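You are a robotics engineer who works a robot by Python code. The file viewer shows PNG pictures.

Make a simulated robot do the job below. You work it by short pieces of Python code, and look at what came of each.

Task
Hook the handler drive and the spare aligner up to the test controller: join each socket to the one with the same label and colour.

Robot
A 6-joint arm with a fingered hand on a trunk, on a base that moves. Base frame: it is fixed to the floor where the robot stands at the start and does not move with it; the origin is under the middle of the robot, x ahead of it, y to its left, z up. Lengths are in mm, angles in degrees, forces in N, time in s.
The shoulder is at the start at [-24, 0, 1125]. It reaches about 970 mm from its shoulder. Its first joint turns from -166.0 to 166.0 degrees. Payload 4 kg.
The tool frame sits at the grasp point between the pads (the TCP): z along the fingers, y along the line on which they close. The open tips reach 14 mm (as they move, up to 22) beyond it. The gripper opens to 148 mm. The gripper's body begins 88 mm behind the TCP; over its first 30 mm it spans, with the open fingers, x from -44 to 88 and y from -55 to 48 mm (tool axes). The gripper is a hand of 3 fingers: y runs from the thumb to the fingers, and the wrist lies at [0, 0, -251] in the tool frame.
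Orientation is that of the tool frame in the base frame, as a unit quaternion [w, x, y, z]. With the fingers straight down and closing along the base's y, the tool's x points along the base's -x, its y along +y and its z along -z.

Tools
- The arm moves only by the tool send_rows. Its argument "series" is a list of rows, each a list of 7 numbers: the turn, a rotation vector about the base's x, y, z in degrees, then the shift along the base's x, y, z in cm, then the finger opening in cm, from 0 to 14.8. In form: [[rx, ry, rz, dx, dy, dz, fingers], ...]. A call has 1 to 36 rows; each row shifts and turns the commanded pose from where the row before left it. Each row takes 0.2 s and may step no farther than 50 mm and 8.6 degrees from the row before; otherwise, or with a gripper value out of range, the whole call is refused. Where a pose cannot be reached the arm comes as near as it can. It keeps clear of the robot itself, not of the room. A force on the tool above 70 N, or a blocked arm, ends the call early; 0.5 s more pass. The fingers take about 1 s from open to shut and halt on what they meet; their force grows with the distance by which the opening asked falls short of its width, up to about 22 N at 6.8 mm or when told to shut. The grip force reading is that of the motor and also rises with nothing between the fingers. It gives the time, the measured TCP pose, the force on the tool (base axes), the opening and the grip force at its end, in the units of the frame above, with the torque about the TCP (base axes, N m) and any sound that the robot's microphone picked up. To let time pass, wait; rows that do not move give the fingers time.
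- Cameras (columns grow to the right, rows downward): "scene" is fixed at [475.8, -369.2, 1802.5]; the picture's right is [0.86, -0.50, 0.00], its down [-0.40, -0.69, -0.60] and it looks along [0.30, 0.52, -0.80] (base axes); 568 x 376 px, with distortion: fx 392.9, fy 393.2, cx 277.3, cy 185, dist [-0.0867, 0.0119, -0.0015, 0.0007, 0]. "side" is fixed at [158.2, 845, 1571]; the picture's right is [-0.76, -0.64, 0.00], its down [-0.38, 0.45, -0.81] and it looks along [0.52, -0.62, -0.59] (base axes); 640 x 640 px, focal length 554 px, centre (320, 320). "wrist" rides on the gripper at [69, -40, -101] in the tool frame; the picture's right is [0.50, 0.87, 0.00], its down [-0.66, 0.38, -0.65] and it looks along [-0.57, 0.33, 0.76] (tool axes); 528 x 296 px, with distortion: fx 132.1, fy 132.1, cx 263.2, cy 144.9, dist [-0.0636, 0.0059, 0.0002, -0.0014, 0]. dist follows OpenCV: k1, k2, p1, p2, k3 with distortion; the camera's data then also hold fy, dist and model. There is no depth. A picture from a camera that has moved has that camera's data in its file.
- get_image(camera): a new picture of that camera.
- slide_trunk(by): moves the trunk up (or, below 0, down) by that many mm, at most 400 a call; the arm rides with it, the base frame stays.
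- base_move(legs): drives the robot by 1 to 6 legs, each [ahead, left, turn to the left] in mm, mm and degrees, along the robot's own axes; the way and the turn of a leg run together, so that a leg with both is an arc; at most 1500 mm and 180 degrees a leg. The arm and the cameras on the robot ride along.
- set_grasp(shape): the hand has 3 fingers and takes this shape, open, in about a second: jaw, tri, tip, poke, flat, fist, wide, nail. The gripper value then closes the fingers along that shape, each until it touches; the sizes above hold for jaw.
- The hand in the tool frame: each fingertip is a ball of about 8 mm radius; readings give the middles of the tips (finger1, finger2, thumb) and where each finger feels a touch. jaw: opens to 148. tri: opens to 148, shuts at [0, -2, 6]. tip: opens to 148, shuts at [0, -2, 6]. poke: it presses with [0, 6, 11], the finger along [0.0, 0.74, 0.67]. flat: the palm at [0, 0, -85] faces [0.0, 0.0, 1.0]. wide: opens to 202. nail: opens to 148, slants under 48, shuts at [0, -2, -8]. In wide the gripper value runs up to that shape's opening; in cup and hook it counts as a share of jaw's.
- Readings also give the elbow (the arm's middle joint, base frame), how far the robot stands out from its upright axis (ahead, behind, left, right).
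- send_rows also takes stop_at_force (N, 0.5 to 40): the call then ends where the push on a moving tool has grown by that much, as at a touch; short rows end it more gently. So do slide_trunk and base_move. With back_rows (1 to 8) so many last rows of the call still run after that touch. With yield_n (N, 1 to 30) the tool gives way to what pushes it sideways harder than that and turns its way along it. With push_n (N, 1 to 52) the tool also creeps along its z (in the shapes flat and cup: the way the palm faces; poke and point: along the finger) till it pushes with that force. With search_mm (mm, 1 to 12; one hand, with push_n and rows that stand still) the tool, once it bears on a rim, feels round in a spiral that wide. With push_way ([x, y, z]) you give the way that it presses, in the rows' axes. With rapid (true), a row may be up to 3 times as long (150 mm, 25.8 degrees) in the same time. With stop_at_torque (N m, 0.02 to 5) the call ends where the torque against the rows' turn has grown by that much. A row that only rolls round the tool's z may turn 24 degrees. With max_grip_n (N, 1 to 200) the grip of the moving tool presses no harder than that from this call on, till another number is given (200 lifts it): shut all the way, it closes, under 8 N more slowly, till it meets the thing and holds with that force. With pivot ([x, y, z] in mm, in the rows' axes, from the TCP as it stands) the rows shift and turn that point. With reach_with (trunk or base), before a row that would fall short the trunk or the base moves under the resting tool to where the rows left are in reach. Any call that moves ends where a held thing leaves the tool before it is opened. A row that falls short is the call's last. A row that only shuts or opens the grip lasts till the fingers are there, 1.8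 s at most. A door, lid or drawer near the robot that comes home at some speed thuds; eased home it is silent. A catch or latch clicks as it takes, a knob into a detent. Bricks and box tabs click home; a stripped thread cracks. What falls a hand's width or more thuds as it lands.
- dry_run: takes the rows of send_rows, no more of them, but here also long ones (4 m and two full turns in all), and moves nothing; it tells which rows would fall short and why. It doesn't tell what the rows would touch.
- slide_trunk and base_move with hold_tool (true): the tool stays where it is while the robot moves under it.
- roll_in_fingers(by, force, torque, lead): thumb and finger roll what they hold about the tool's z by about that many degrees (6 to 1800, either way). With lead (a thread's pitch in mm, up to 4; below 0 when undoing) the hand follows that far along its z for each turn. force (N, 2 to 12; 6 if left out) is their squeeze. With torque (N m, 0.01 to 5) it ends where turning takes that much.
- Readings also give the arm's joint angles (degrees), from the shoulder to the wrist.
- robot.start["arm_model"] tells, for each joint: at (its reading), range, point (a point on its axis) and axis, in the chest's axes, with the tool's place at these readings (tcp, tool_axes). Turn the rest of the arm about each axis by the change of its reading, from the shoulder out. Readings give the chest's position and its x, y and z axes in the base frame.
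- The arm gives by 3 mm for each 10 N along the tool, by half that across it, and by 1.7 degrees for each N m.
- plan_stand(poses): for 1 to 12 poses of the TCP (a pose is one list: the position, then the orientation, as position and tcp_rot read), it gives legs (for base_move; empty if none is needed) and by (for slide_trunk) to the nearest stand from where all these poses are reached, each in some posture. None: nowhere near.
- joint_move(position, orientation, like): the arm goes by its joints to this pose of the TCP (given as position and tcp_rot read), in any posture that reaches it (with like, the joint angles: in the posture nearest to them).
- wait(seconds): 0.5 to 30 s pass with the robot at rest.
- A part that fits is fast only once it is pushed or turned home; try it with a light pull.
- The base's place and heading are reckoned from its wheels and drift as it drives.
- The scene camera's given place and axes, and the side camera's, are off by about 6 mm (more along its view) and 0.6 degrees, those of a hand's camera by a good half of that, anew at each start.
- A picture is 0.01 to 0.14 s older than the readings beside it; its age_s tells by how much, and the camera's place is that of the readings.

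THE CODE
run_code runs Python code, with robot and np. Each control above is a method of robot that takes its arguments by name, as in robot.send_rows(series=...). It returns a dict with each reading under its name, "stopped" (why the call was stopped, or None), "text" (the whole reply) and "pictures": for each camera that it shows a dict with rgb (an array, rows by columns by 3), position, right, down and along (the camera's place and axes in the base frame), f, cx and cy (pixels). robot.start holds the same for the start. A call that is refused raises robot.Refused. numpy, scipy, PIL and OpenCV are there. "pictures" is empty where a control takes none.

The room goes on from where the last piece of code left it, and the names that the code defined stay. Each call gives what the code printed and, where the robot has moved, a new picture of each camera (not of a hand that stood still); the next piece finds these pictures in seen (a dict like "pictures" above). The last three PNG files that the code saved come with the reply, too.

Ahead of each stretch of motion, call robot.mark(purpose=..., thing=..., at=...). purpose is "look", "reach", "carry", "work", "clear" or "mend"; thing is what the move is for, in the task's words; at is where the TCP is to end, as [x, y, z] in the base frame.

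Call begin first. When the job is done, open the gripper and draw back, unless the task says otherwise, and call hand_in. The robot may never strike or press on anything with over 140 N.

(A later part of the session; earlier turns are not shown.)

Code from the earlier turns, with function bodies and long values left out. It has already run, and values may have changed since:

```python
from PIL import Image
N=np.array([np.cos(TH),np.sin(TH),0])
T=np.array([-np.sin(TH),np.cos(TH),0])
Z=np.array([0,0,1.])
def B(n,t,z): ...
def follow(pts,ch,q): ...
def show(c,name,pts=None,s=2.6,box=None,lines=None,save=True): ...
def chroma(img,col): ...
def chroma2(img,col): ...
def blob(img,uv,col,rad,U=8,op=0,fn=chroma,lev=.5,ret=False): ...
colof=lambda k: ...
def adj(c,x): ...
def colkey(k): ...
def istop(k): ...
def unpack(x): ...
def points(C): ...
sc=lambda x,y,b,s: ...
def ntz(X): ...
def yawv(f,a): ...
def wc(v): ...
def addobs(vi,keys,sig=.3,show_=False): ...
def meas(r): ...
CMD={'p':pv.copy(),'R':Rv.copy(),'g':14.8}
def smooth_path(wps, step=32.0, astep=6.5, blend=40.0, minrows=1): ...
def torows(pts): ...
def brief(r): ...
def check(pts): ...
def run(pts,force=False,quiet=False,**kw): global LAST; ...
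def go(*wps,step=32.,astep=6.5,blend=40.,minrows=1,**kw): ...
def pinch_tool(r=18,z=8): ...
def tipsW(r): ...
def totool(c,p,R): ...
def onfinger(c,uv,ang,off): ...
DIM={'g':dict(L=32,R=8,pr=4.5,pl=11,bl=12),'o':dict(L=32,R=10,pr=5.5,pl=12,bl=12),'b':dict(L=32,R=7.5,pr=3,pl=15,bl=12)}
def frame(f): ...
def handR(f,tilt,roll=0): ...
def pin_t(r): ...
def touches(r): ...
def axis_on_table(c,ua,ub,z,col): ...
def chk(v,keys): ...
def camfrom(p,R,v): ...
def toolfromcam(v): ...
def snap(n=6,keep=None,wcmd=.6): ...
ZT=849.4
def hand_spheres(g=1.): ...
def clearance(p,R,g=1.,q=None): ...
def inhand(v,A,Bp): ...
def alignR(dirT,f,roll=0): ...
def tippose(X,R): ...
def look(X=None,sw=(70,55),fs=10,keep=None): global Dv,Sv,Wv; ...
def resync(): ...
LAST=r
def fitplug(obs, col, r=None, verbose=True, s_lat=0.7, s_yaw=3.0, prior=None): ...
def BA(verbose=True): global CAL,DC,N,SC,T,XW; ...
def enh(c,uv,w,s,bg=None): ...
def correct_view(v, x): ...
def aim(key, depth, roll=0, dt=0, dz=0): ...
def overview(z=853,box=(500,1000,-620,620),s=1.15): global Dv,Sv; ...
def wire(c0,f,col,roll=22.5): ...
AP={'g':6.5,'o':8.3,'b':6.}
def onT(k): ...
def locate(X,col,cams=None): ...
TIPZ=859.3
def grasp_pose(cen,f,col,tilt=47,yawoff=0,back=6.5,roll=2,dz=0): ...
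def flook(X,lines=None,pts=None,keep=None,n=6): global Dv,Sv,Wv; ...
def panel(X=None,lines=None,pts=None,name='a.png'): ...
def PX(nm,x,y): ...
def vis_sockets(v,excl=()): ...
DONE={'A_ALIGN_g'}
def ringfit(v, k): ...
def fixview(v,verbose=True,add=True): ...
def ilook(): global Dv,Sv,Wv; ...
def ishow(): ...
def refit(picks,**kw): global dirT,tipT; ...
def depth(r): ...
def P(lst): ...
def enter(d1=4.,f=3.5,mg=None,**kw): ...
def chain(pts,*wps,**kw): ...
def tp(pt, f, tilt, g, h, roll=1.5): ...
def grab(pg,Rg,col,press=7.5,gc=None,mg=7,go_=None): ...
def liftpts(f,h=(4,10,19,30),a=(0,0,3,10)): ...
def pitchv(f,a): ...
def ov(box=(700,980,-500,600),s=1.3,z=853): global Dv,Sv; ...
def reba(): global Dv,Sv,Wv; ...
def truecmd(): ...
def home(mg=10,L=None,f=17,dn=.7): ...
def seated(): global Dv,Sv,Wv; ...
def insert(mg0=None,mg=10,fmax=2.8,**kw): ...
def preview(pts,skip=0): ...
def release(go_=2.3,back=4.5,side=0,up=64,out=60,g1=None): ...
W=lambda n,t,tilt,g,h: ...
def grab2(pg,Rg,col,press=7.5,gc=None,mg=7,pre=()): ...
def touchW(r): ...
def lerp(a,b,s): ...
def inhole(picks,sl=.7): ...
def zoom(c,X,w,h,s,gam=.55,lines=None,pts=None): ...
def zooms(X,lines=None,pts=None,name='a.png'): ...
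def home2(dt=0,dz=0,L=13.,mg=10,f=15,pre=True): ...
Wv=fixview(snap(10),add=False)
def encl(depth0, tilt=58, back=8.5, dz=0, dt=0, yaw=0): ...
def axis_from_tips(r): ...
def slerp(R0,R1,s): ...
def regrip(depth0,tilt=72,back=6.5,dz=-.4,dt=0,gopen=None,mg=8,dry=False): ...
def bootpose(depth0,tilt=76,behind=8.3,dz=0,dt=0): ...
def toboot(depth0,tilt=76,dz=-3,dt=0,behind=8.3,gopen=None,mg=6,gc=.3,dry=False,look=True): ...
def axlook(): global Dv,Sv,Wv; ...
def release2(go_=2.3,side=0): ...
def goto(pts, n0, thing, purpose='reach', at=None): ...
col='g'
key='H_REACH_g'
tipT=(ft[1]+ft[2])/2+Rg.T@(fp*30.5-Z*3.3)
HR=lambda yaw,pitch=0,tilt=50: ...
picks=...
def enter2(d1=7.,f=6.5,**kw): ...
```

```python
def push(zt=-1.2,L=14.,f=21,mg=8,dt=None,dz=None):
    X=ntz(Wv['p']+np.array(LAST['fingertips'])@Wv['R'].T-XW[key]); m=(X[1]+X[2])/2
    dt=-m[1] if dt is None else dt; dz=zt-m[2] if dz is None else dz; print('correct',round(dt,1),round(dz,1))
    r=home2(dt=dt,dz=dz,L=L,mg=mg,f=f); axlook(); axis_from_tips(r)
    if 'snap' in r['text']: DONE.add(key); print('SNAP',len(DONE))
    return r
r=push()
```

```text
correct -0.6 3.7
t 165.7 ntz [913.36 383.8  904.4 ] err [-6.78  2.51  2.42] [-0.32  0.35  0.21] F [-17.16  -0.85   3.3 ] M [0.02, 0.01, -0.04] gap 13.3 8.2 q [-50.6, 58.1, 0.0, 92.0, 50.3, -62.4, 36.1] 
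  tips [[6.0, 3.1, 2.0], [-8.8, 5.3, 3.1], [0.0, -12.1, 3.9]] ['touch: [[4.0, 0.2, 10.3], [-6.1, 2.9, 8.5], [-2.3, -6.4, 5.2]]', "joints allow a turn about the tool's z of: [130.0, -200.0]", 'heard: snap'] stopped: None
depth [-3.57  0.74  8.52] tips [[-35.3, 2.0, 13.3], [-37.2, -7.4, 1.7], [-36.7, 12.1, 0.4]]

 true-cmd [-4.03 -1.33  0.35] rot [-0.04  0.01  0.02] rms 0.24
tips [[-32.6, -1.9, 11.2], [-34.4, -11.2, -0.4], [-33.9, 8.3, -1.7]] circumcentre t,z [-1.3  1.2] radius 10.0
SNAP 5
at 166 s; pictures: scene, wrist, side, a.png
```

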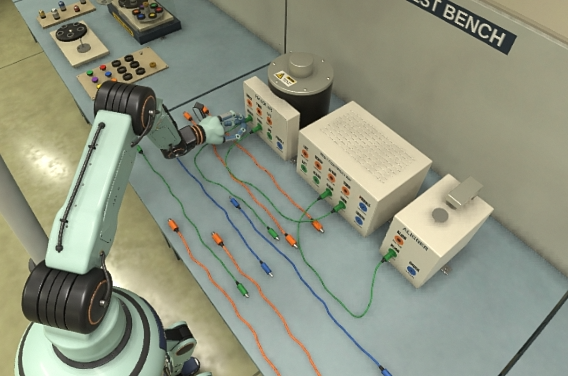

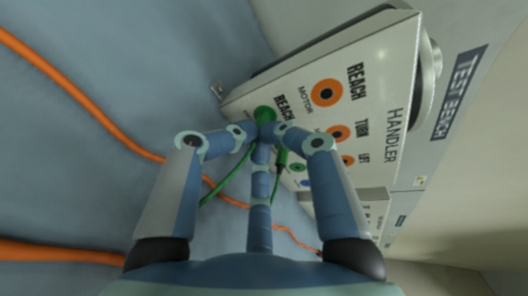

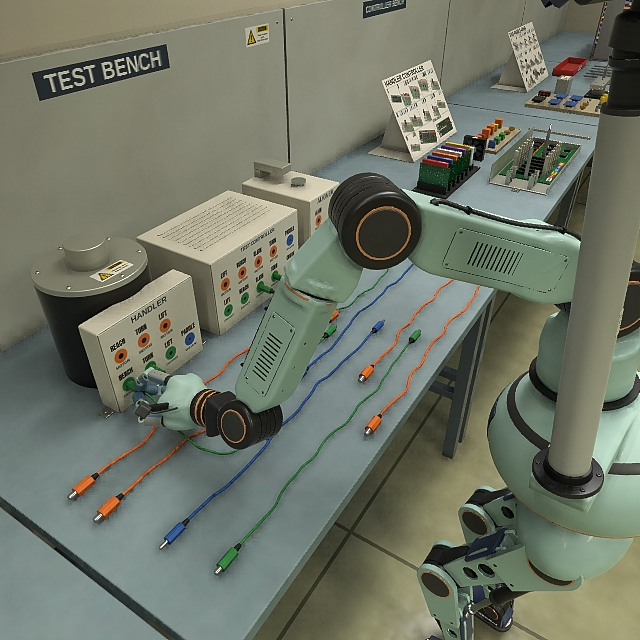

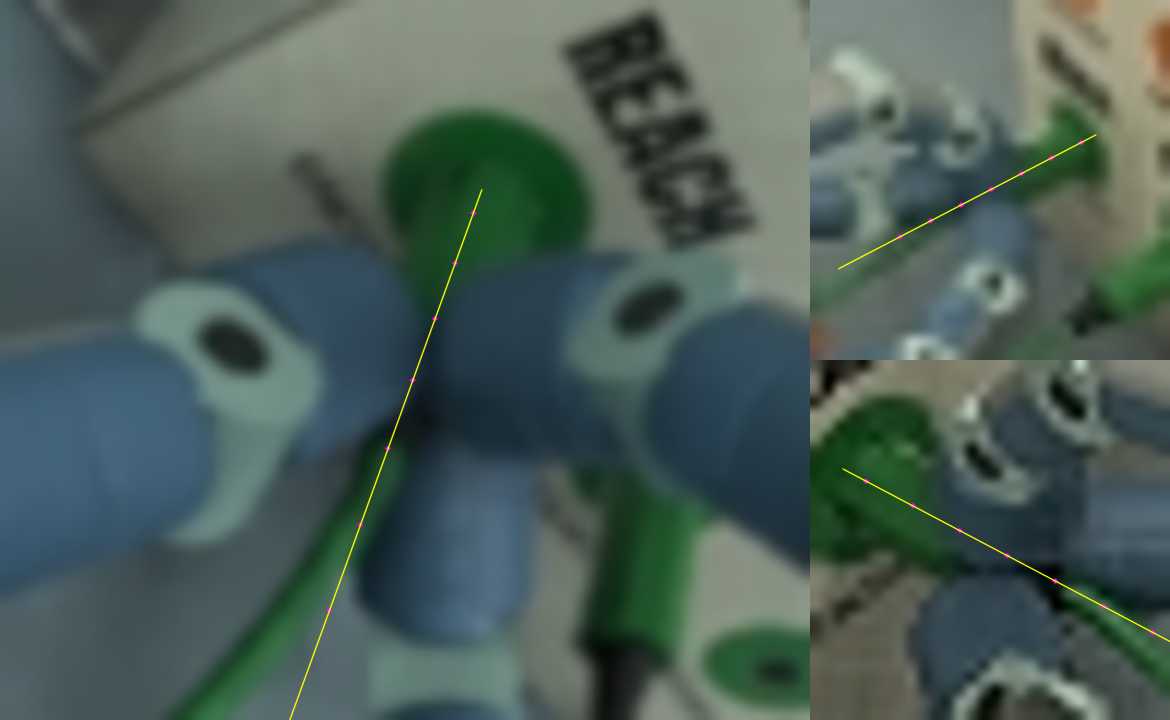

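```python
overview(box=(600,1000,-300,760),s=1.3)
```

```text
at 166 s; pictures: c.png
```

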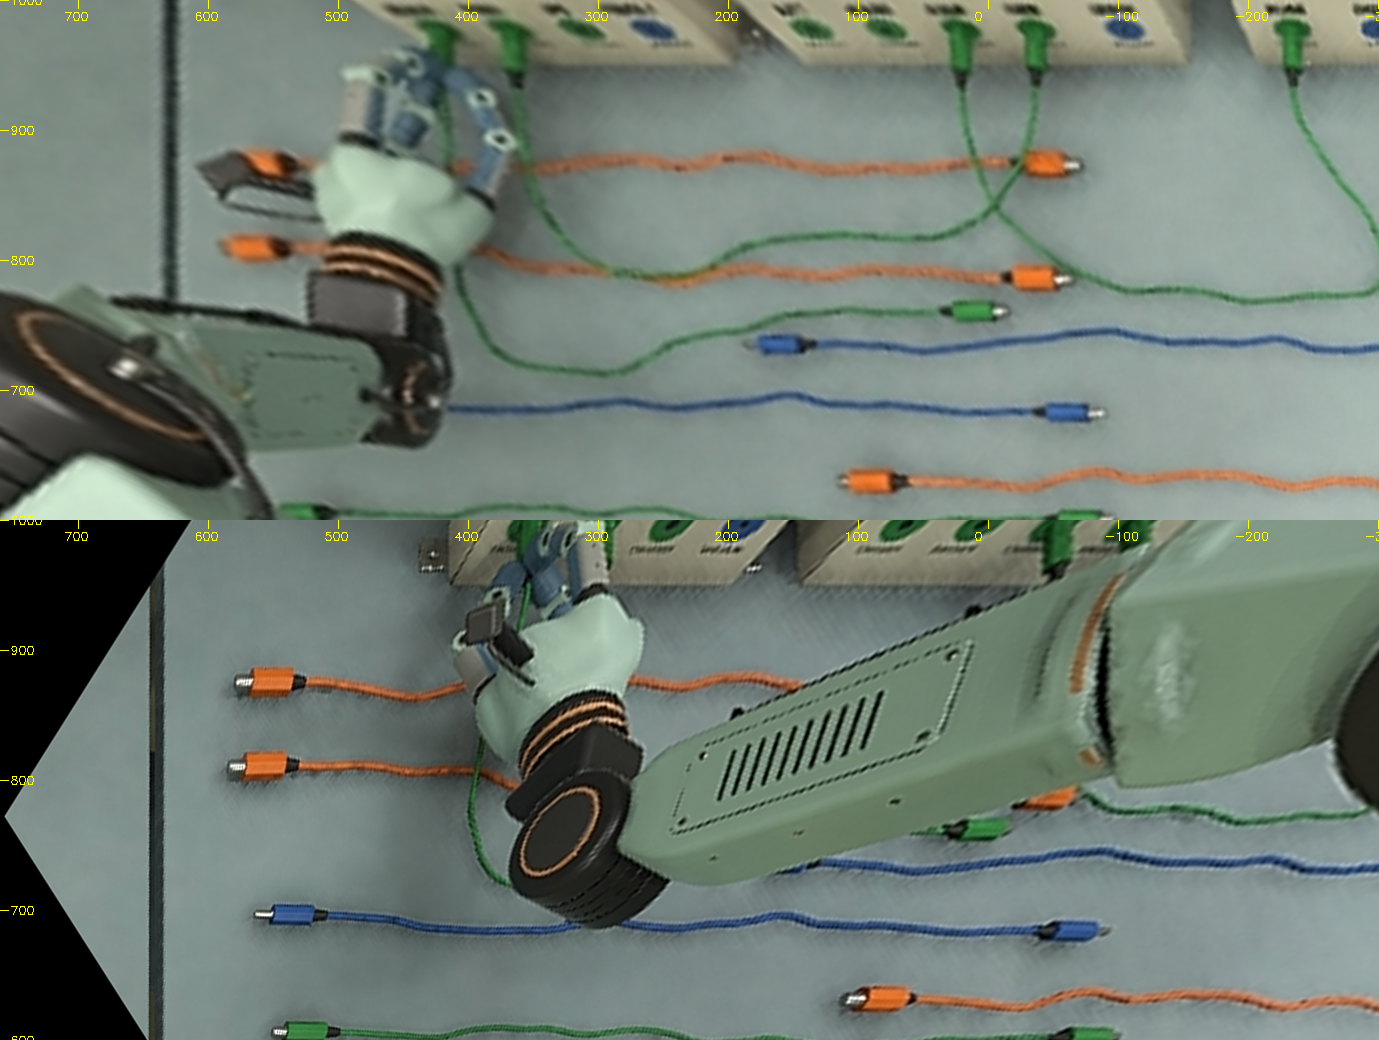

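```python
def release2(go_=2.3,side=0):
    p,R=meas(LAST); p0=CMD['p']+N*((p-CMD['p'])@N)+Z*1; R0=CMD['R'].copy(); g=CMD['g']
    robot.mark(purpose='clear',thing='plug in '+key,at=list(map(float,p0-N*25+Z*45)))
    return [(p0-N*.5,R0,g),(p0-N*3,R0,go_-.5),(p0-N*6+Z*5,R0,go_),(p0-N*12+Z*22,R0,go_),(p0-N*25+Z*45+T*side,R0,go_)]
HR=lambda yaw,pitch=0,tilt=50: handR(pitchv(yawv(N,yaw),pitch),tilt,1)
pts=release2(2.3); n0=len(pts)
col='b'; cen=onT('b1R') if False else XW['b1R'].copy(); print(ntz(cen)); cen=B(739,-440,ZT+AP['b']); fp=yawv(N,-88)
pg,Rg=grasp_pose(cen,fp,'b',tilt=52,back=6,roll=1.0)
pts=chain(pts,(B(820,250,1000),HR(-12,0,62),2.3),(B(760,-300,985),HR(-70,0,52),2.3),(pg+Z*45-fp*20,Rg,2.3),(pg+Z*17,Rg,2.3),step=42,astep=7.5)
preview(pts)
run(pts[:n0+1],quiet=True)
r=goto(pts[n0+1:],0,'blue CHUCK lead, aligner end',at=pg); print(ntz(tipsW(r)))
flook(cen,lines=wire(cen,fp,col),pts=[np.r_[x[:2],TIPZ] for x in tipsW(r)[1:]]); Image.open('a.png').save('b.png'); panel(cen)
```

```text
[ 739.05 -440.99  857.79]
rows 31 ok True dq 5 qmin [-53.  19.  92.  50. -64.  26.] qmax [ 22.  58. 135.  85. -39.  40.] box (19.4, 'H', 5) end ((120.0, 'A', 1), (17.0, 9)) table (17.0, 9)
t 172.7 ntz [ 738.14 -430.44  888.2 ] err [-0.48  3.22  0.52] [0.53 0.17 0.16] F [0.89 0.59 1.3 ] M [-0.04, 0.02, 0.01] gap 23.3 0.0 q [21.7, 42.8, 0.0, 104.1, 82.7, -39.8, 28.0] 
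  tips [[16.6, 10.5, 6.7], [-17.2, 9.9, 5.9], [0.4, -18.9, 5.6]] ["joints allow a turn about the tool's z of: [140.0, -200.0]"] stopped: None
[[ 737.82 -447.93  899.36]
 [ 721.1  -429.49  876.47]
 [ 754.81 -428.51  877.86]]
at 173 s; pictures: scene, wrist, side, b.png, a.png
```

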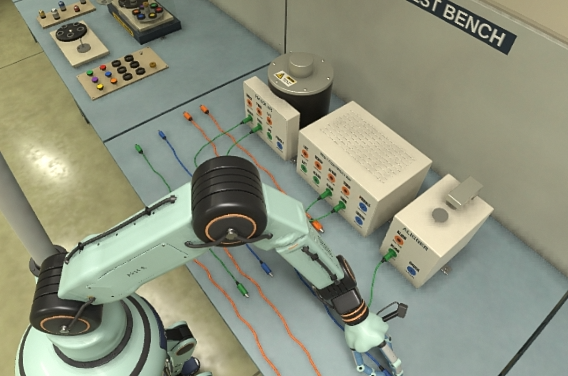

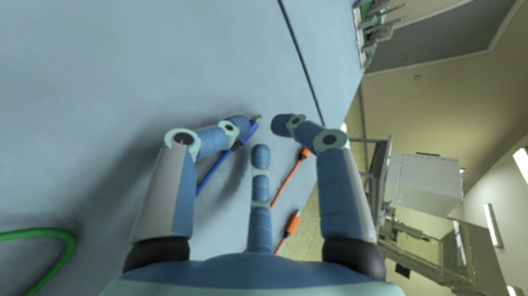

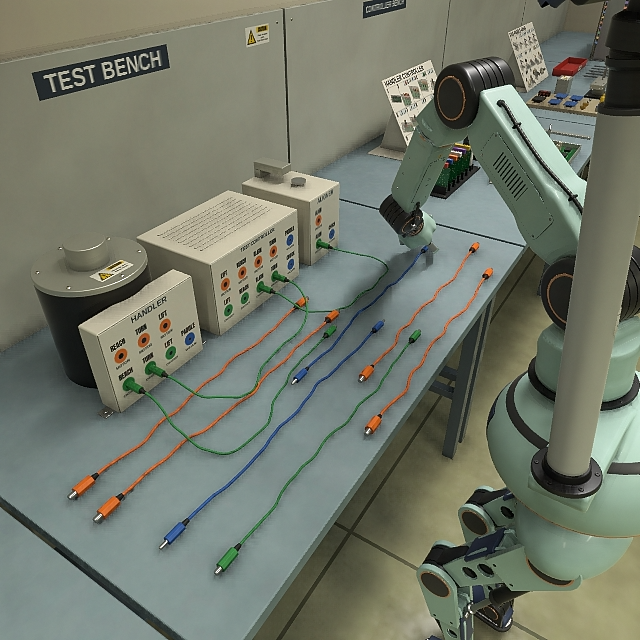

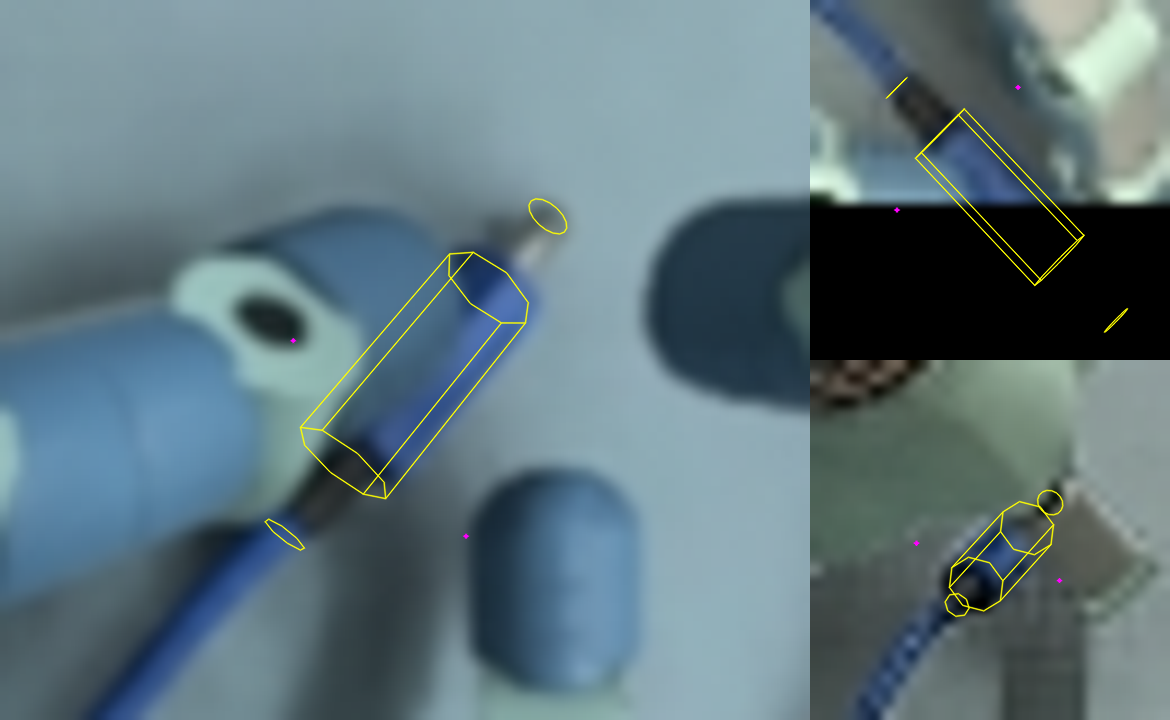

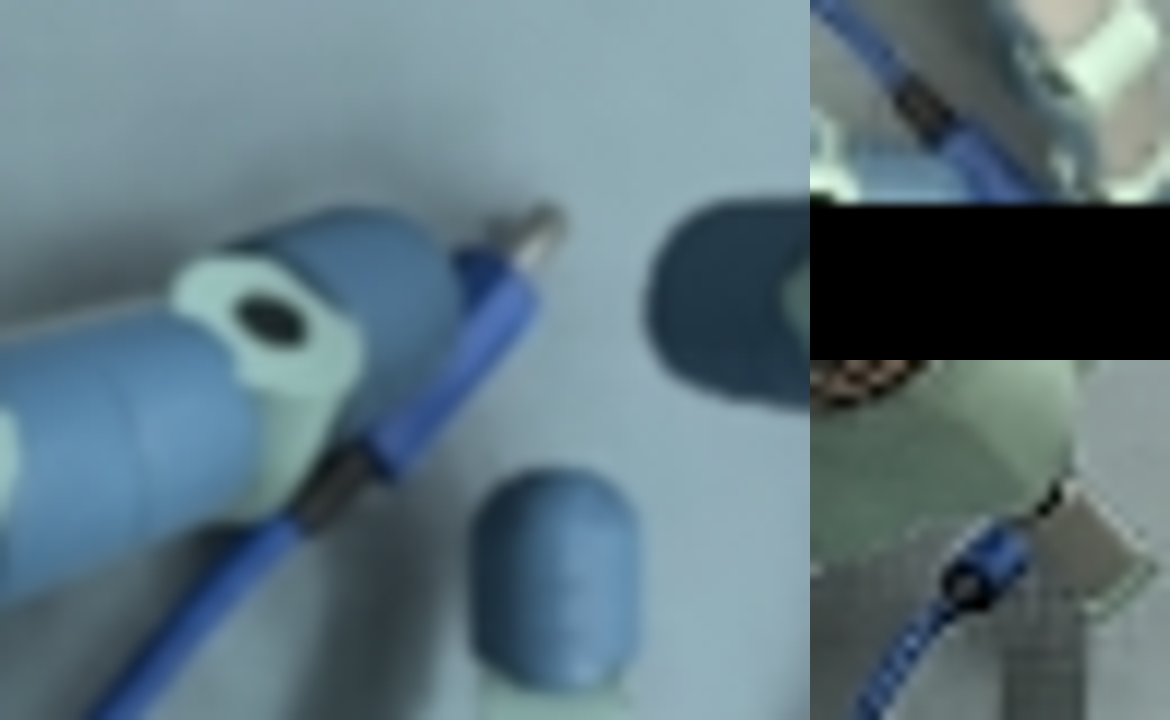

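```python
pg=pg-N*1.0-T*2.6; cen=cen-N*1.2-T*1.5
DIM['b'].update(L=29.5,pl=13,bl=11.5); print(DIM)
r=grab(pg,Rg,col,press=8); print(touchW(r))
flook(cen,lines=wire(cen,fp,col))
```

```text
{'g': {'L': 28.5, 'R': 7, 'pr': 3.5, 'pl': 10, 'bl': 12}, 'o': {'L': 30, 'R': 8.4, 'pr': 4.5, 'pl': 12, 'bl': 11}, 'b': {'L': 29.5, 'R': 6.5, 'pr': 3, 'pl': 13, 'bl': 11.5}}
t 174.6 ntz [ 739.84 -434.29  865.7 ] err [2.23 1.96 3.02] [ 0.36 -0.14  0.24] F [1.6  2.92 7.2 ] M [-0.01, -0.03, 0.01] gap 13.9 7.5 q [21.9, 45.8, 0.0, 102.9, 79.9, -40.0, 31.3] 
  tips [[4.9, 2.2, 1.7], [-12.2, 9.4, 5.3], [0.5, -12.8, 4.5]] ['touch: [[1.2, 2.7, 10.8], [-8.7, 3.5, 4.9], [-3.4, -9.3, 9.0]]', "joints allow a turn about the tool's z of: [140.0, -200.0]"] stopped: None
tips [ 740.5  -438.92  868.85  725.8  -435.36  857.51  751.32 -433.68  858.47] pinch dist 25.6
[[738.6, -444.3, 860.8], [732.6, -434.8, 858.0], [746.5, -436.4, 854.3]]
at 175 s; pictures: scene, wrist, side, a.png
```

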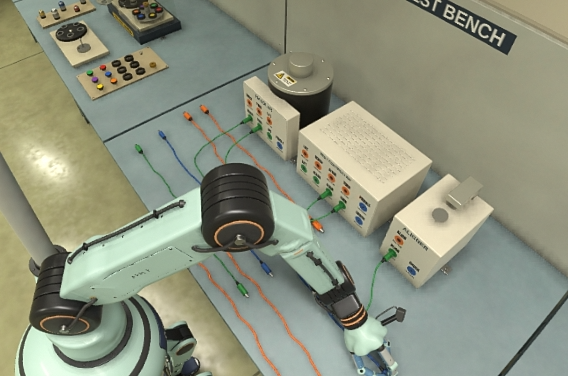

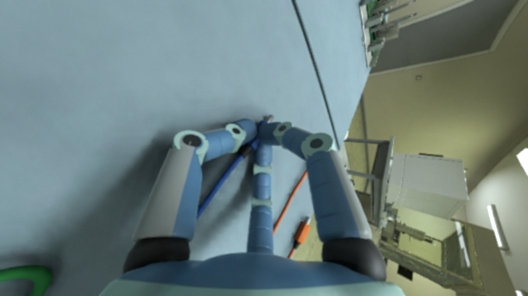

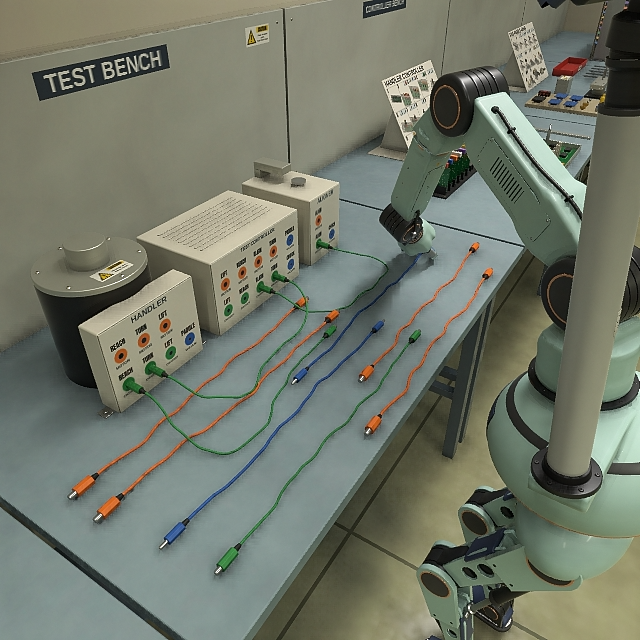

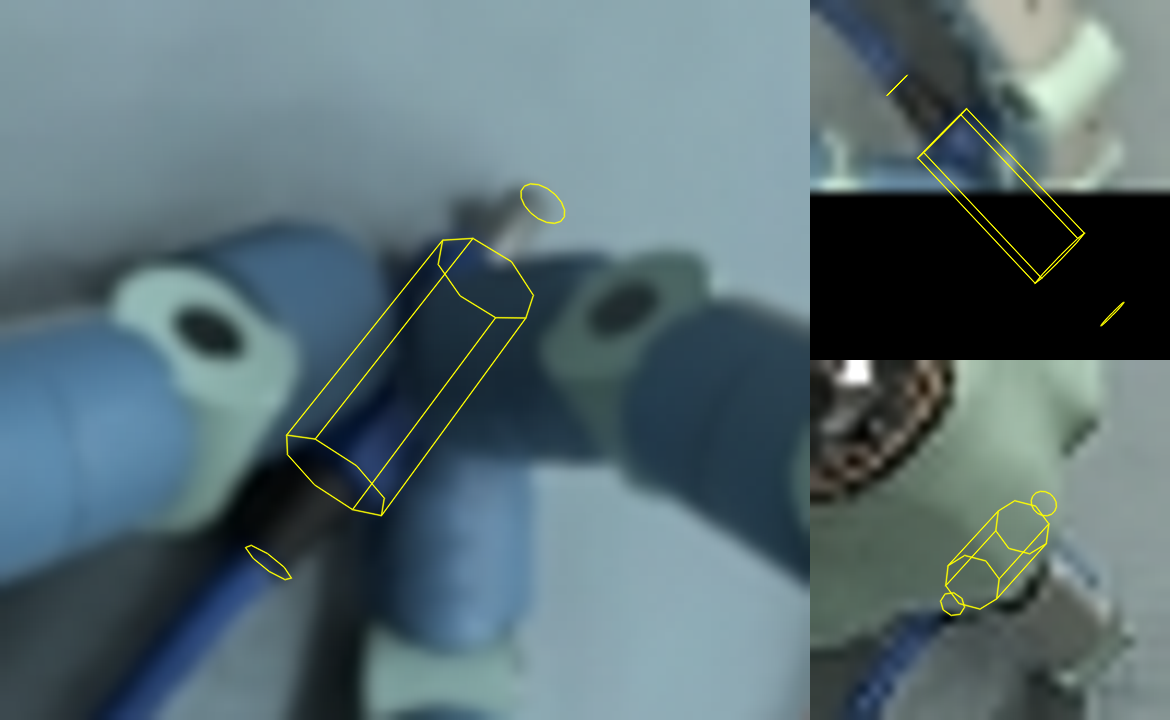

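```python
key='A_CHUCK_b'
ft=np.array(r['fingertips'])
dirT=Rg.T@fp; tipT=(ft[1]+ft[2])/2+Rg.T@(fp*34.5-Z*3.0)
Rt=alignR(dirT,N); pt=tippose(XW[key]-N*14,Rt); g=CMD['g']
H=lambda yaw,pitch=0: HR(yaw,pitch,52)
pts=liftpts(fp,h=(4,10,19),a=(0,0,5))
pts=chain(pts,(B(728,-530,935),H(-92,10),g),(B(710,-600,1070),H(-92,24),g),(B(705,-600,1165),H(-85,32),g),(B(765,-550,1070),H(-48,20),g),(B(825,-420,975),H(-8,8),g),(pt-N*32+Z*12-T*12,Rt,g),(pt,Rt,g),step=40,astep=7.5)
preview(pts)
r=goto(pts,0,'blue CHUCK lead to the aligner','carry'); ilook()
```

```text
rows 32 ok True dq 13 qmin [ 22.  29.  92. -67. -50.  22.] qmax [ 45.  46. 108.  81. -35.  99.] box (25.4, 'A', 5) end ((25.4, 'A', 5), (40.2, 9)) table (-1.1, 9)
t 181.4 ntz [ 905.44 -302.21  907.6 ] err [ 1.89  3.43 -0.24] [-0.12  0.22  0.16] F [-0.37  0.25  0.8 ] M [0.01, 0.01, 0.0] gap 13.0 2.8 q [29.5, 42.5, 0.0, 100.4, -64.3, -34.3, 98.0] 
  tips [[7.8, 4.5, 4.2], [-13.4, 8.0, 4.7], [0.5, -13.6, 4.0]] ['touch: [-, [-10.3, 2.3, 5.8], [-3.8, -8.1, 6.6]]', "joints allow a turn about the tool's z of: [70.0, -270.0]"] stopped: None
A_ALIGN_o [-2.18  0.62] 13.7 26; A_CHUCK_b [-2.43 -0.26] 13.5 31; 
 true-cmd [ 1.25  2.77 -0.95] rot [ 0.02  0.03 -0.05] rms 0.67
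tip-socket [-12.75   2.87  -0.99] dir [ 1.  0. -0.]
at 182 s; pictures: scene, wrist, side, a.png, b.png
```

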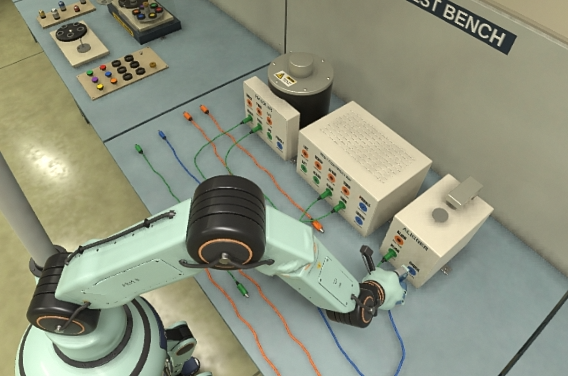

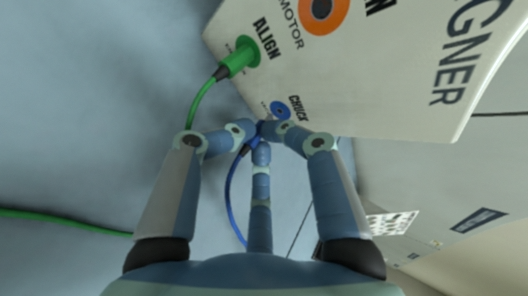

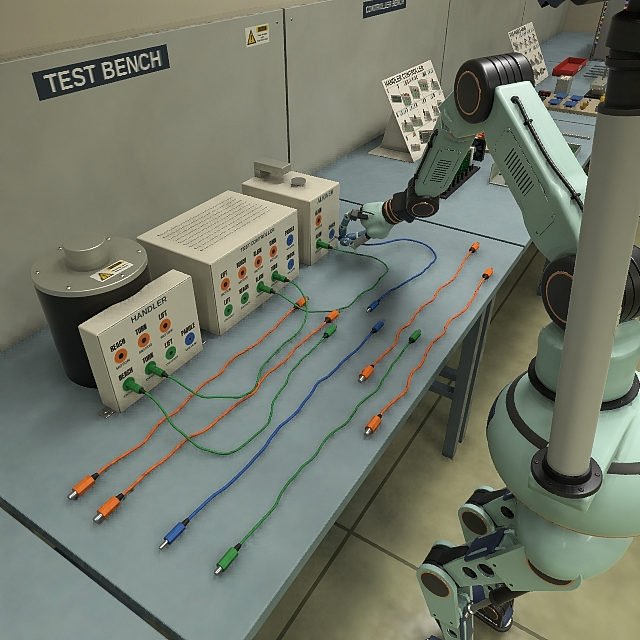

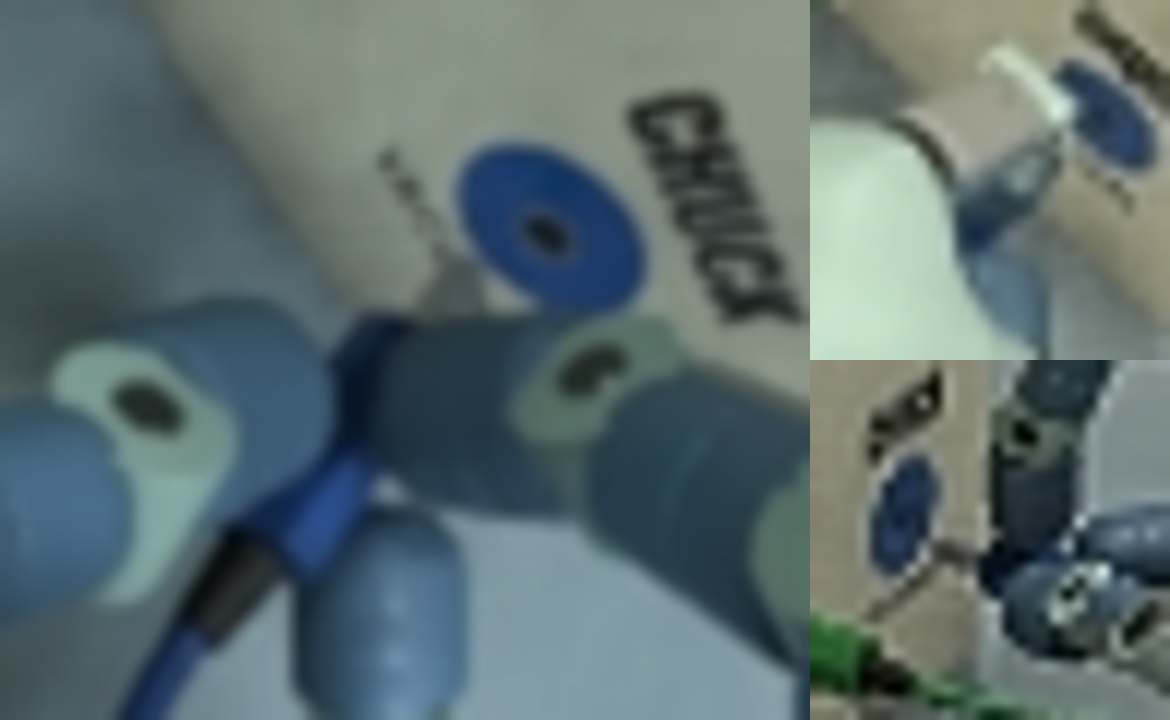

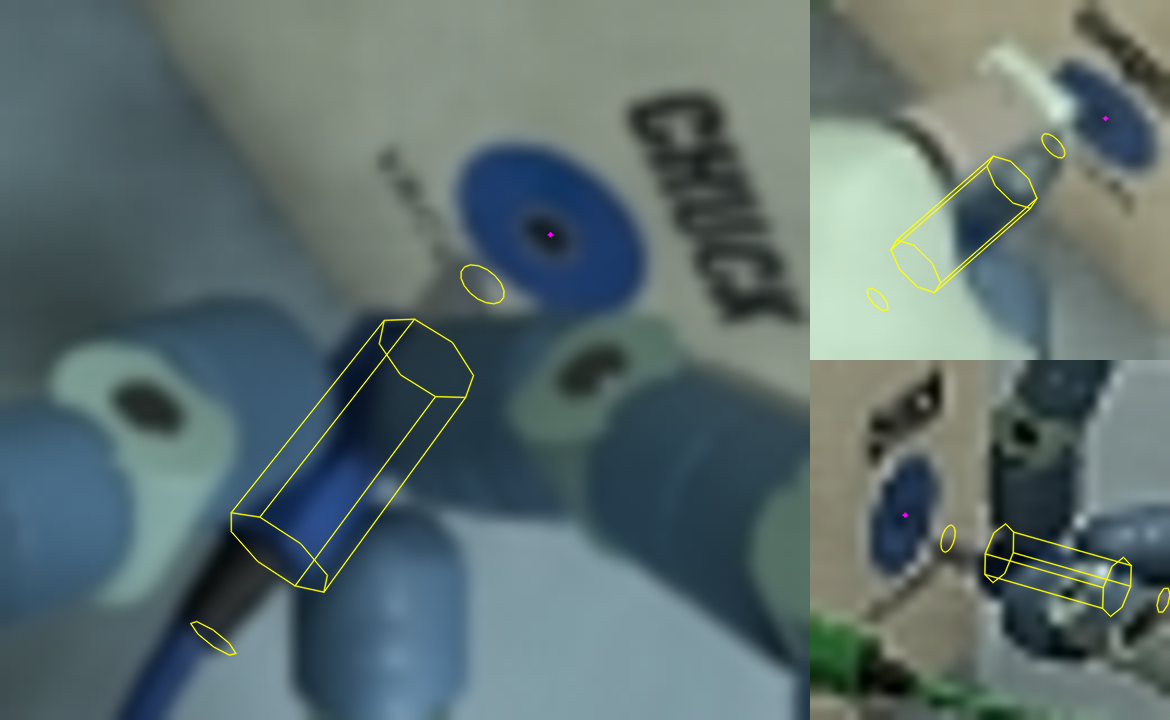

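```python
picks=P([('W',54,196,632,.3),('W',42.5,262,551,.4),('W',13,402,356,.6),('W',0,462,280,.4),('D',0,941,551,.4),('D',13,993,567,.6)])
refit(picks); ishow()
```

```text
tip [ 9.1   5.8  35.34] tilt 52.5 yaw -0.5 pinch behind tip 35.4 lat -0.0 up 4.8 res [ 0.3  0.4 -0.4 -0.9  0.6 -0.3 -0.2 -0.1  1.  -0.   0.6 -0.3 -0.   1.3 -0.1] 
 world tip [ 939.28 -303.24  893.59] dir [ 1.    0.01 -0.01]
tip-socket [-12.99   3.9   -3.57]
tip-socket [-12.99   3.9   -3.57] dir [ 1.    0.01 -0.01]
at 182 s; pictures: a.png, b.png
```

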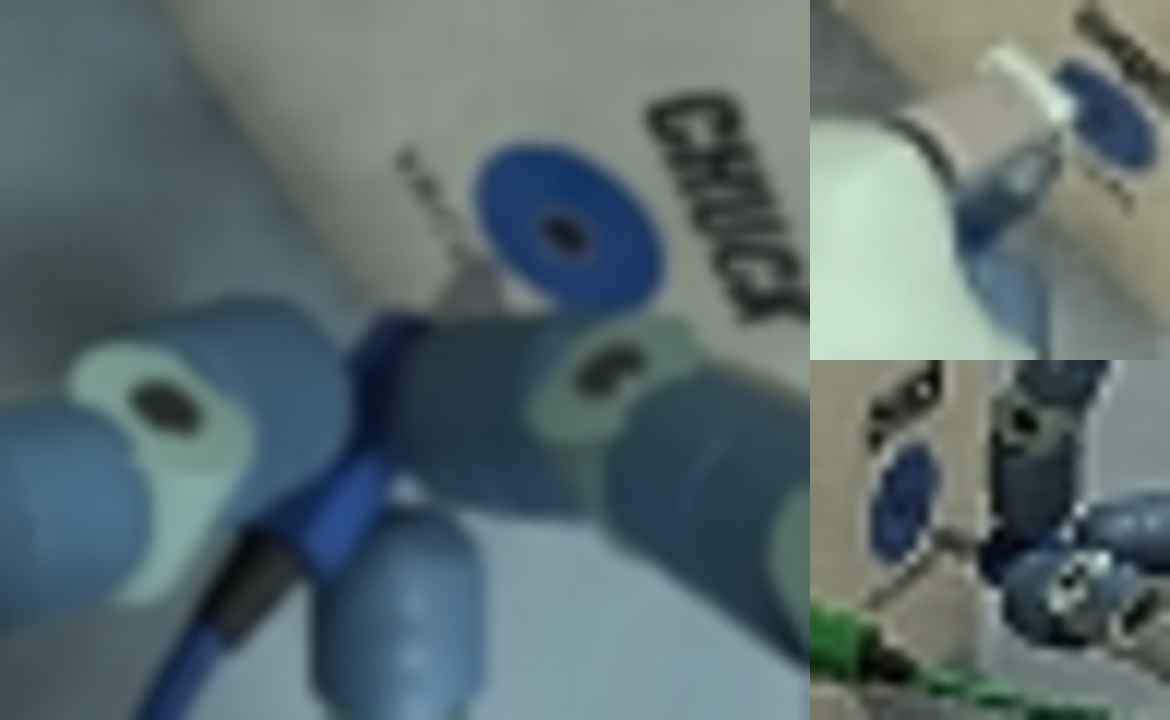

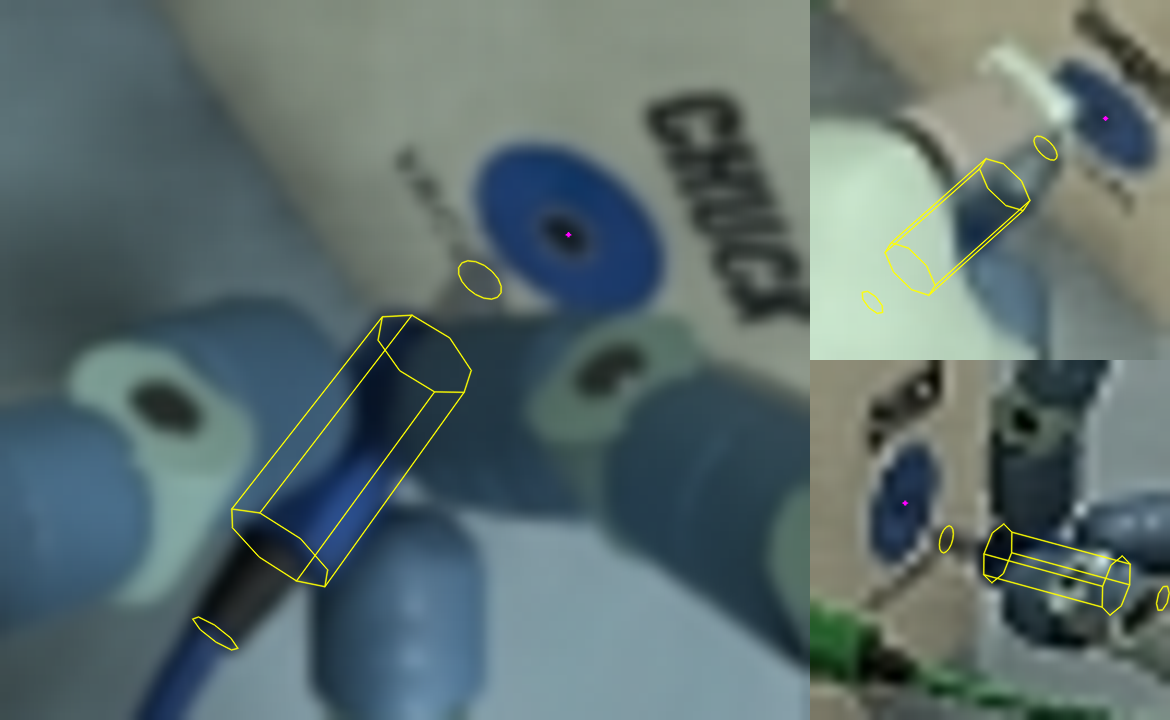

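```python
truecmd(); g=CMD['g']
robot.mark(purpose='work',thing='plug into '+key,at=list(map(float,aim(key,13)[0])))
r=run([aim(key,-8.5)+(g,),aim(key,-5)+(g,),aim(key,-4)+(g,)]); ilook()
```

```text
t 182.4 ntz [ 912.44 -307.98  910.4 ] err [-1.23 -1.64  0.27] [ 0.09  0.04 -0.17] F [ 0.12 -0.62 -1.1 ] M [0.01, 0.01, 0.01] gap 13.0 3.1 q [29.3, 43.1, 0.0, 98.9, -63.5, -33.9, 98.6] 
  tips [[7.8, 4.5, 4.2], [-13.4, 8.0, 4.7], [0.5, -13.6, 4.0]] ['touch: [-, [-9.7, 1.9, 5.8], [-2.9, -8.7, 6.7]]', "joints allow a turn about the tool's z of: [70.0, -270.0]"] stopped: None
A_ALIGN_o [ 0.87 -0.03] 13.6 23; A_CHUCK_b [1.1  0.05] 13.5 29; 
 true-cmd [-0.35 -2.14 -0.38] rot [-0.03  0.01  0.01] rms 0.16
tip-socket [-4.36 -2.18 -0.4 ] dir [ 1. -0. -0.]
at 182 s; pictures: scene, wrist, side, a.png, b.png
```

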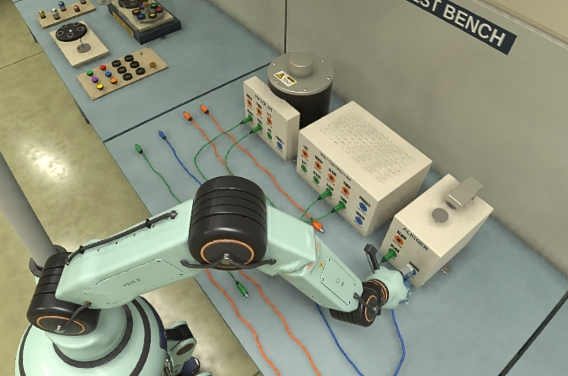

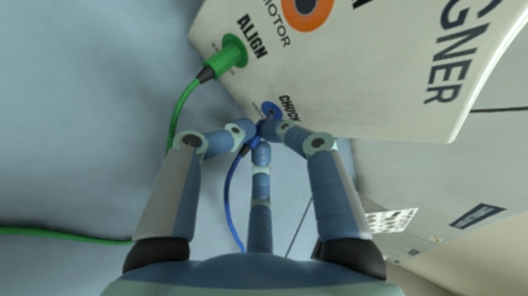

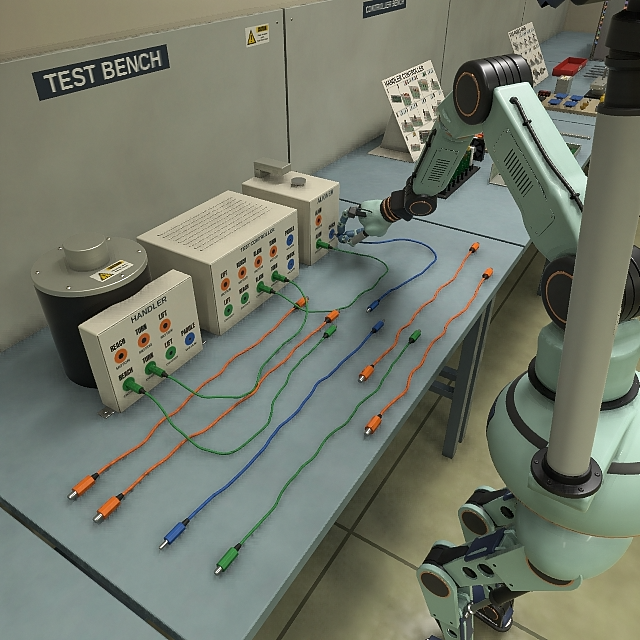

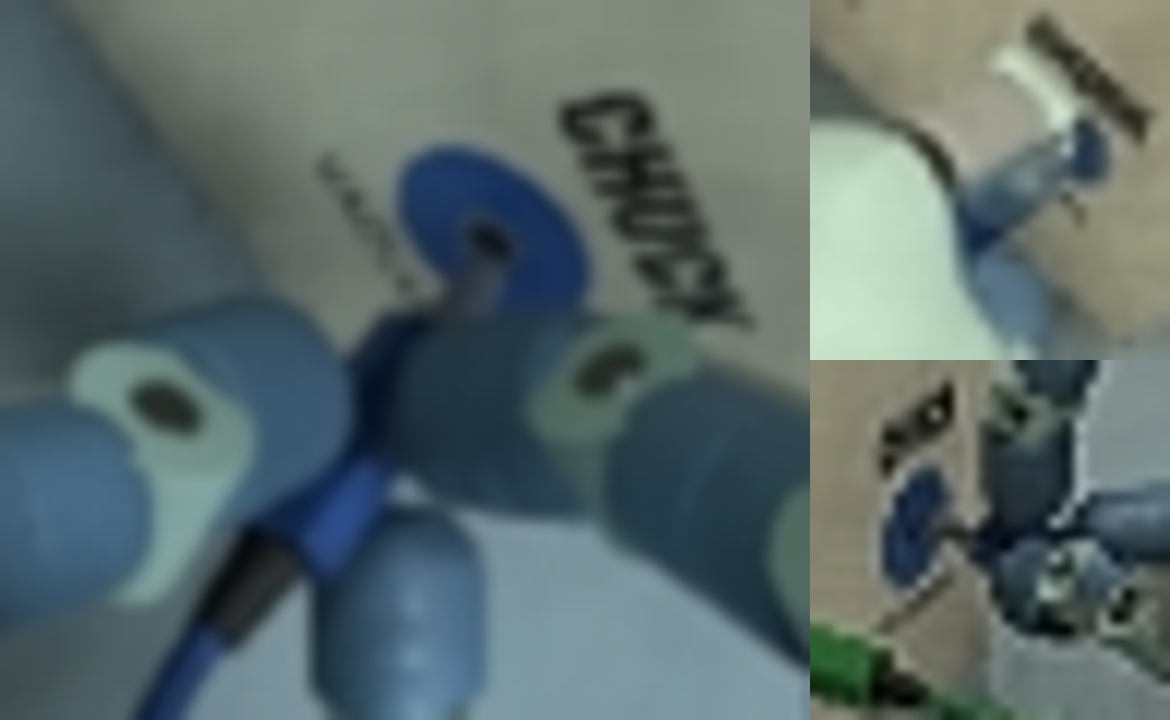

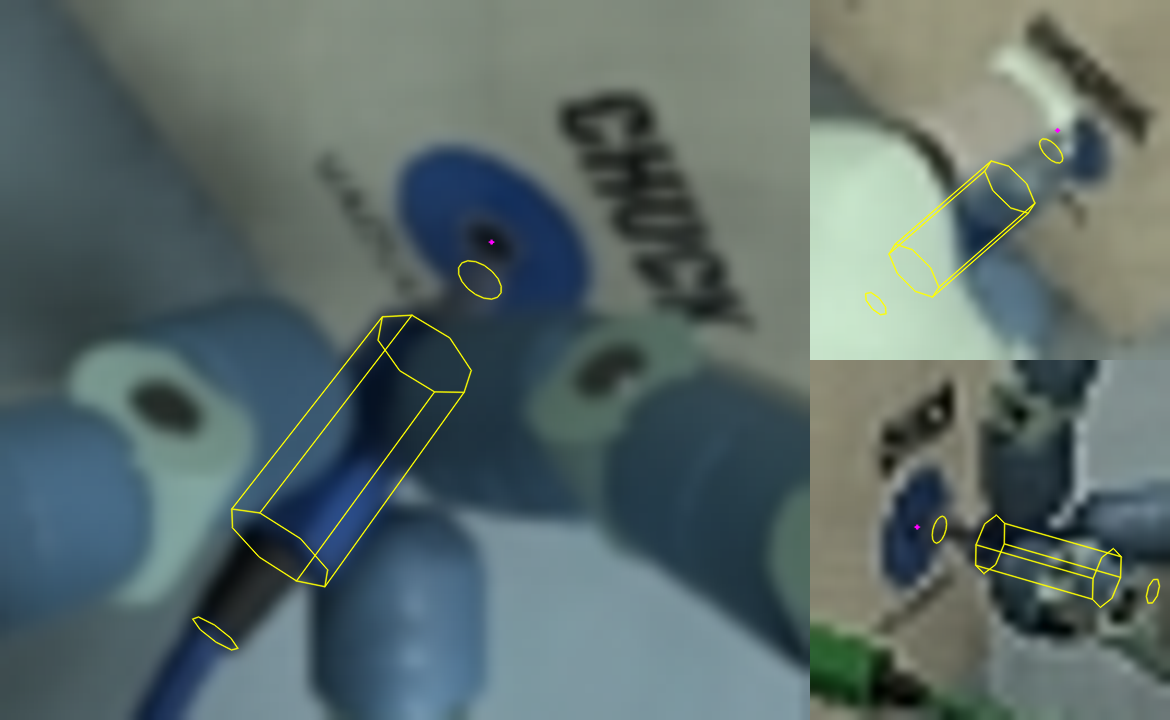

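```python
def enter2(d1=7.,f=6.5,pre=(),**kw):
    g=CMD['g']; d0=(Wv['p']+Wv['R']@tipT-XW[key])@N
    ds=list(pre)+[d for d in (-9,-5,-2,0.2,2.2,4,5.6,7.2) if d>d0+2 and d<d1-.5]+[d1,d1]
    robot.mark(purpose='work',thing='plug into '+key,at=list(map(float,aim(key,DIM[col]['pl'])[0])))
    r=run([aim(key,d,**kw)+(g,) for d in ds],stop_at_force=f,quiet=True)
    if r['stopped']:
        p,R=meas(r); CMD['p']=CMD['p']+N*((p-CMD['p'])@N)
    print('entered?',depth(r),'F',ntz(r['contact_force']),'grip',r['grasp_force'],r['finger_gap'],r['fingertips'],[l for l in r['text'].split('\n') if 'heard' in l]); axlook(); print('hand says',ntz(Wv['p']+Wv['R']@tipT-XW[key])); return r
truecmd(); r=enter2(d1=8.5,f=6,pre=(-3.5,),dt=-.2)
```

```text
entered? [7.87 0.58 2.26] F [-1.29 -0.64  0.8 ] grip 4.2 12.6 [[4.6, 2.9, 2.2], [-10.7, 7.1, 4.6], [0.1, -9.7, 3.6]] []

 true-cmd [0.11 0.69 1.51] rot [ 0.02 -0.   -0.01] rms 0.13
hand says [8.61 0.46 1.5 ]
at 185 s; pictures: scene, wrist, side, a.png
```

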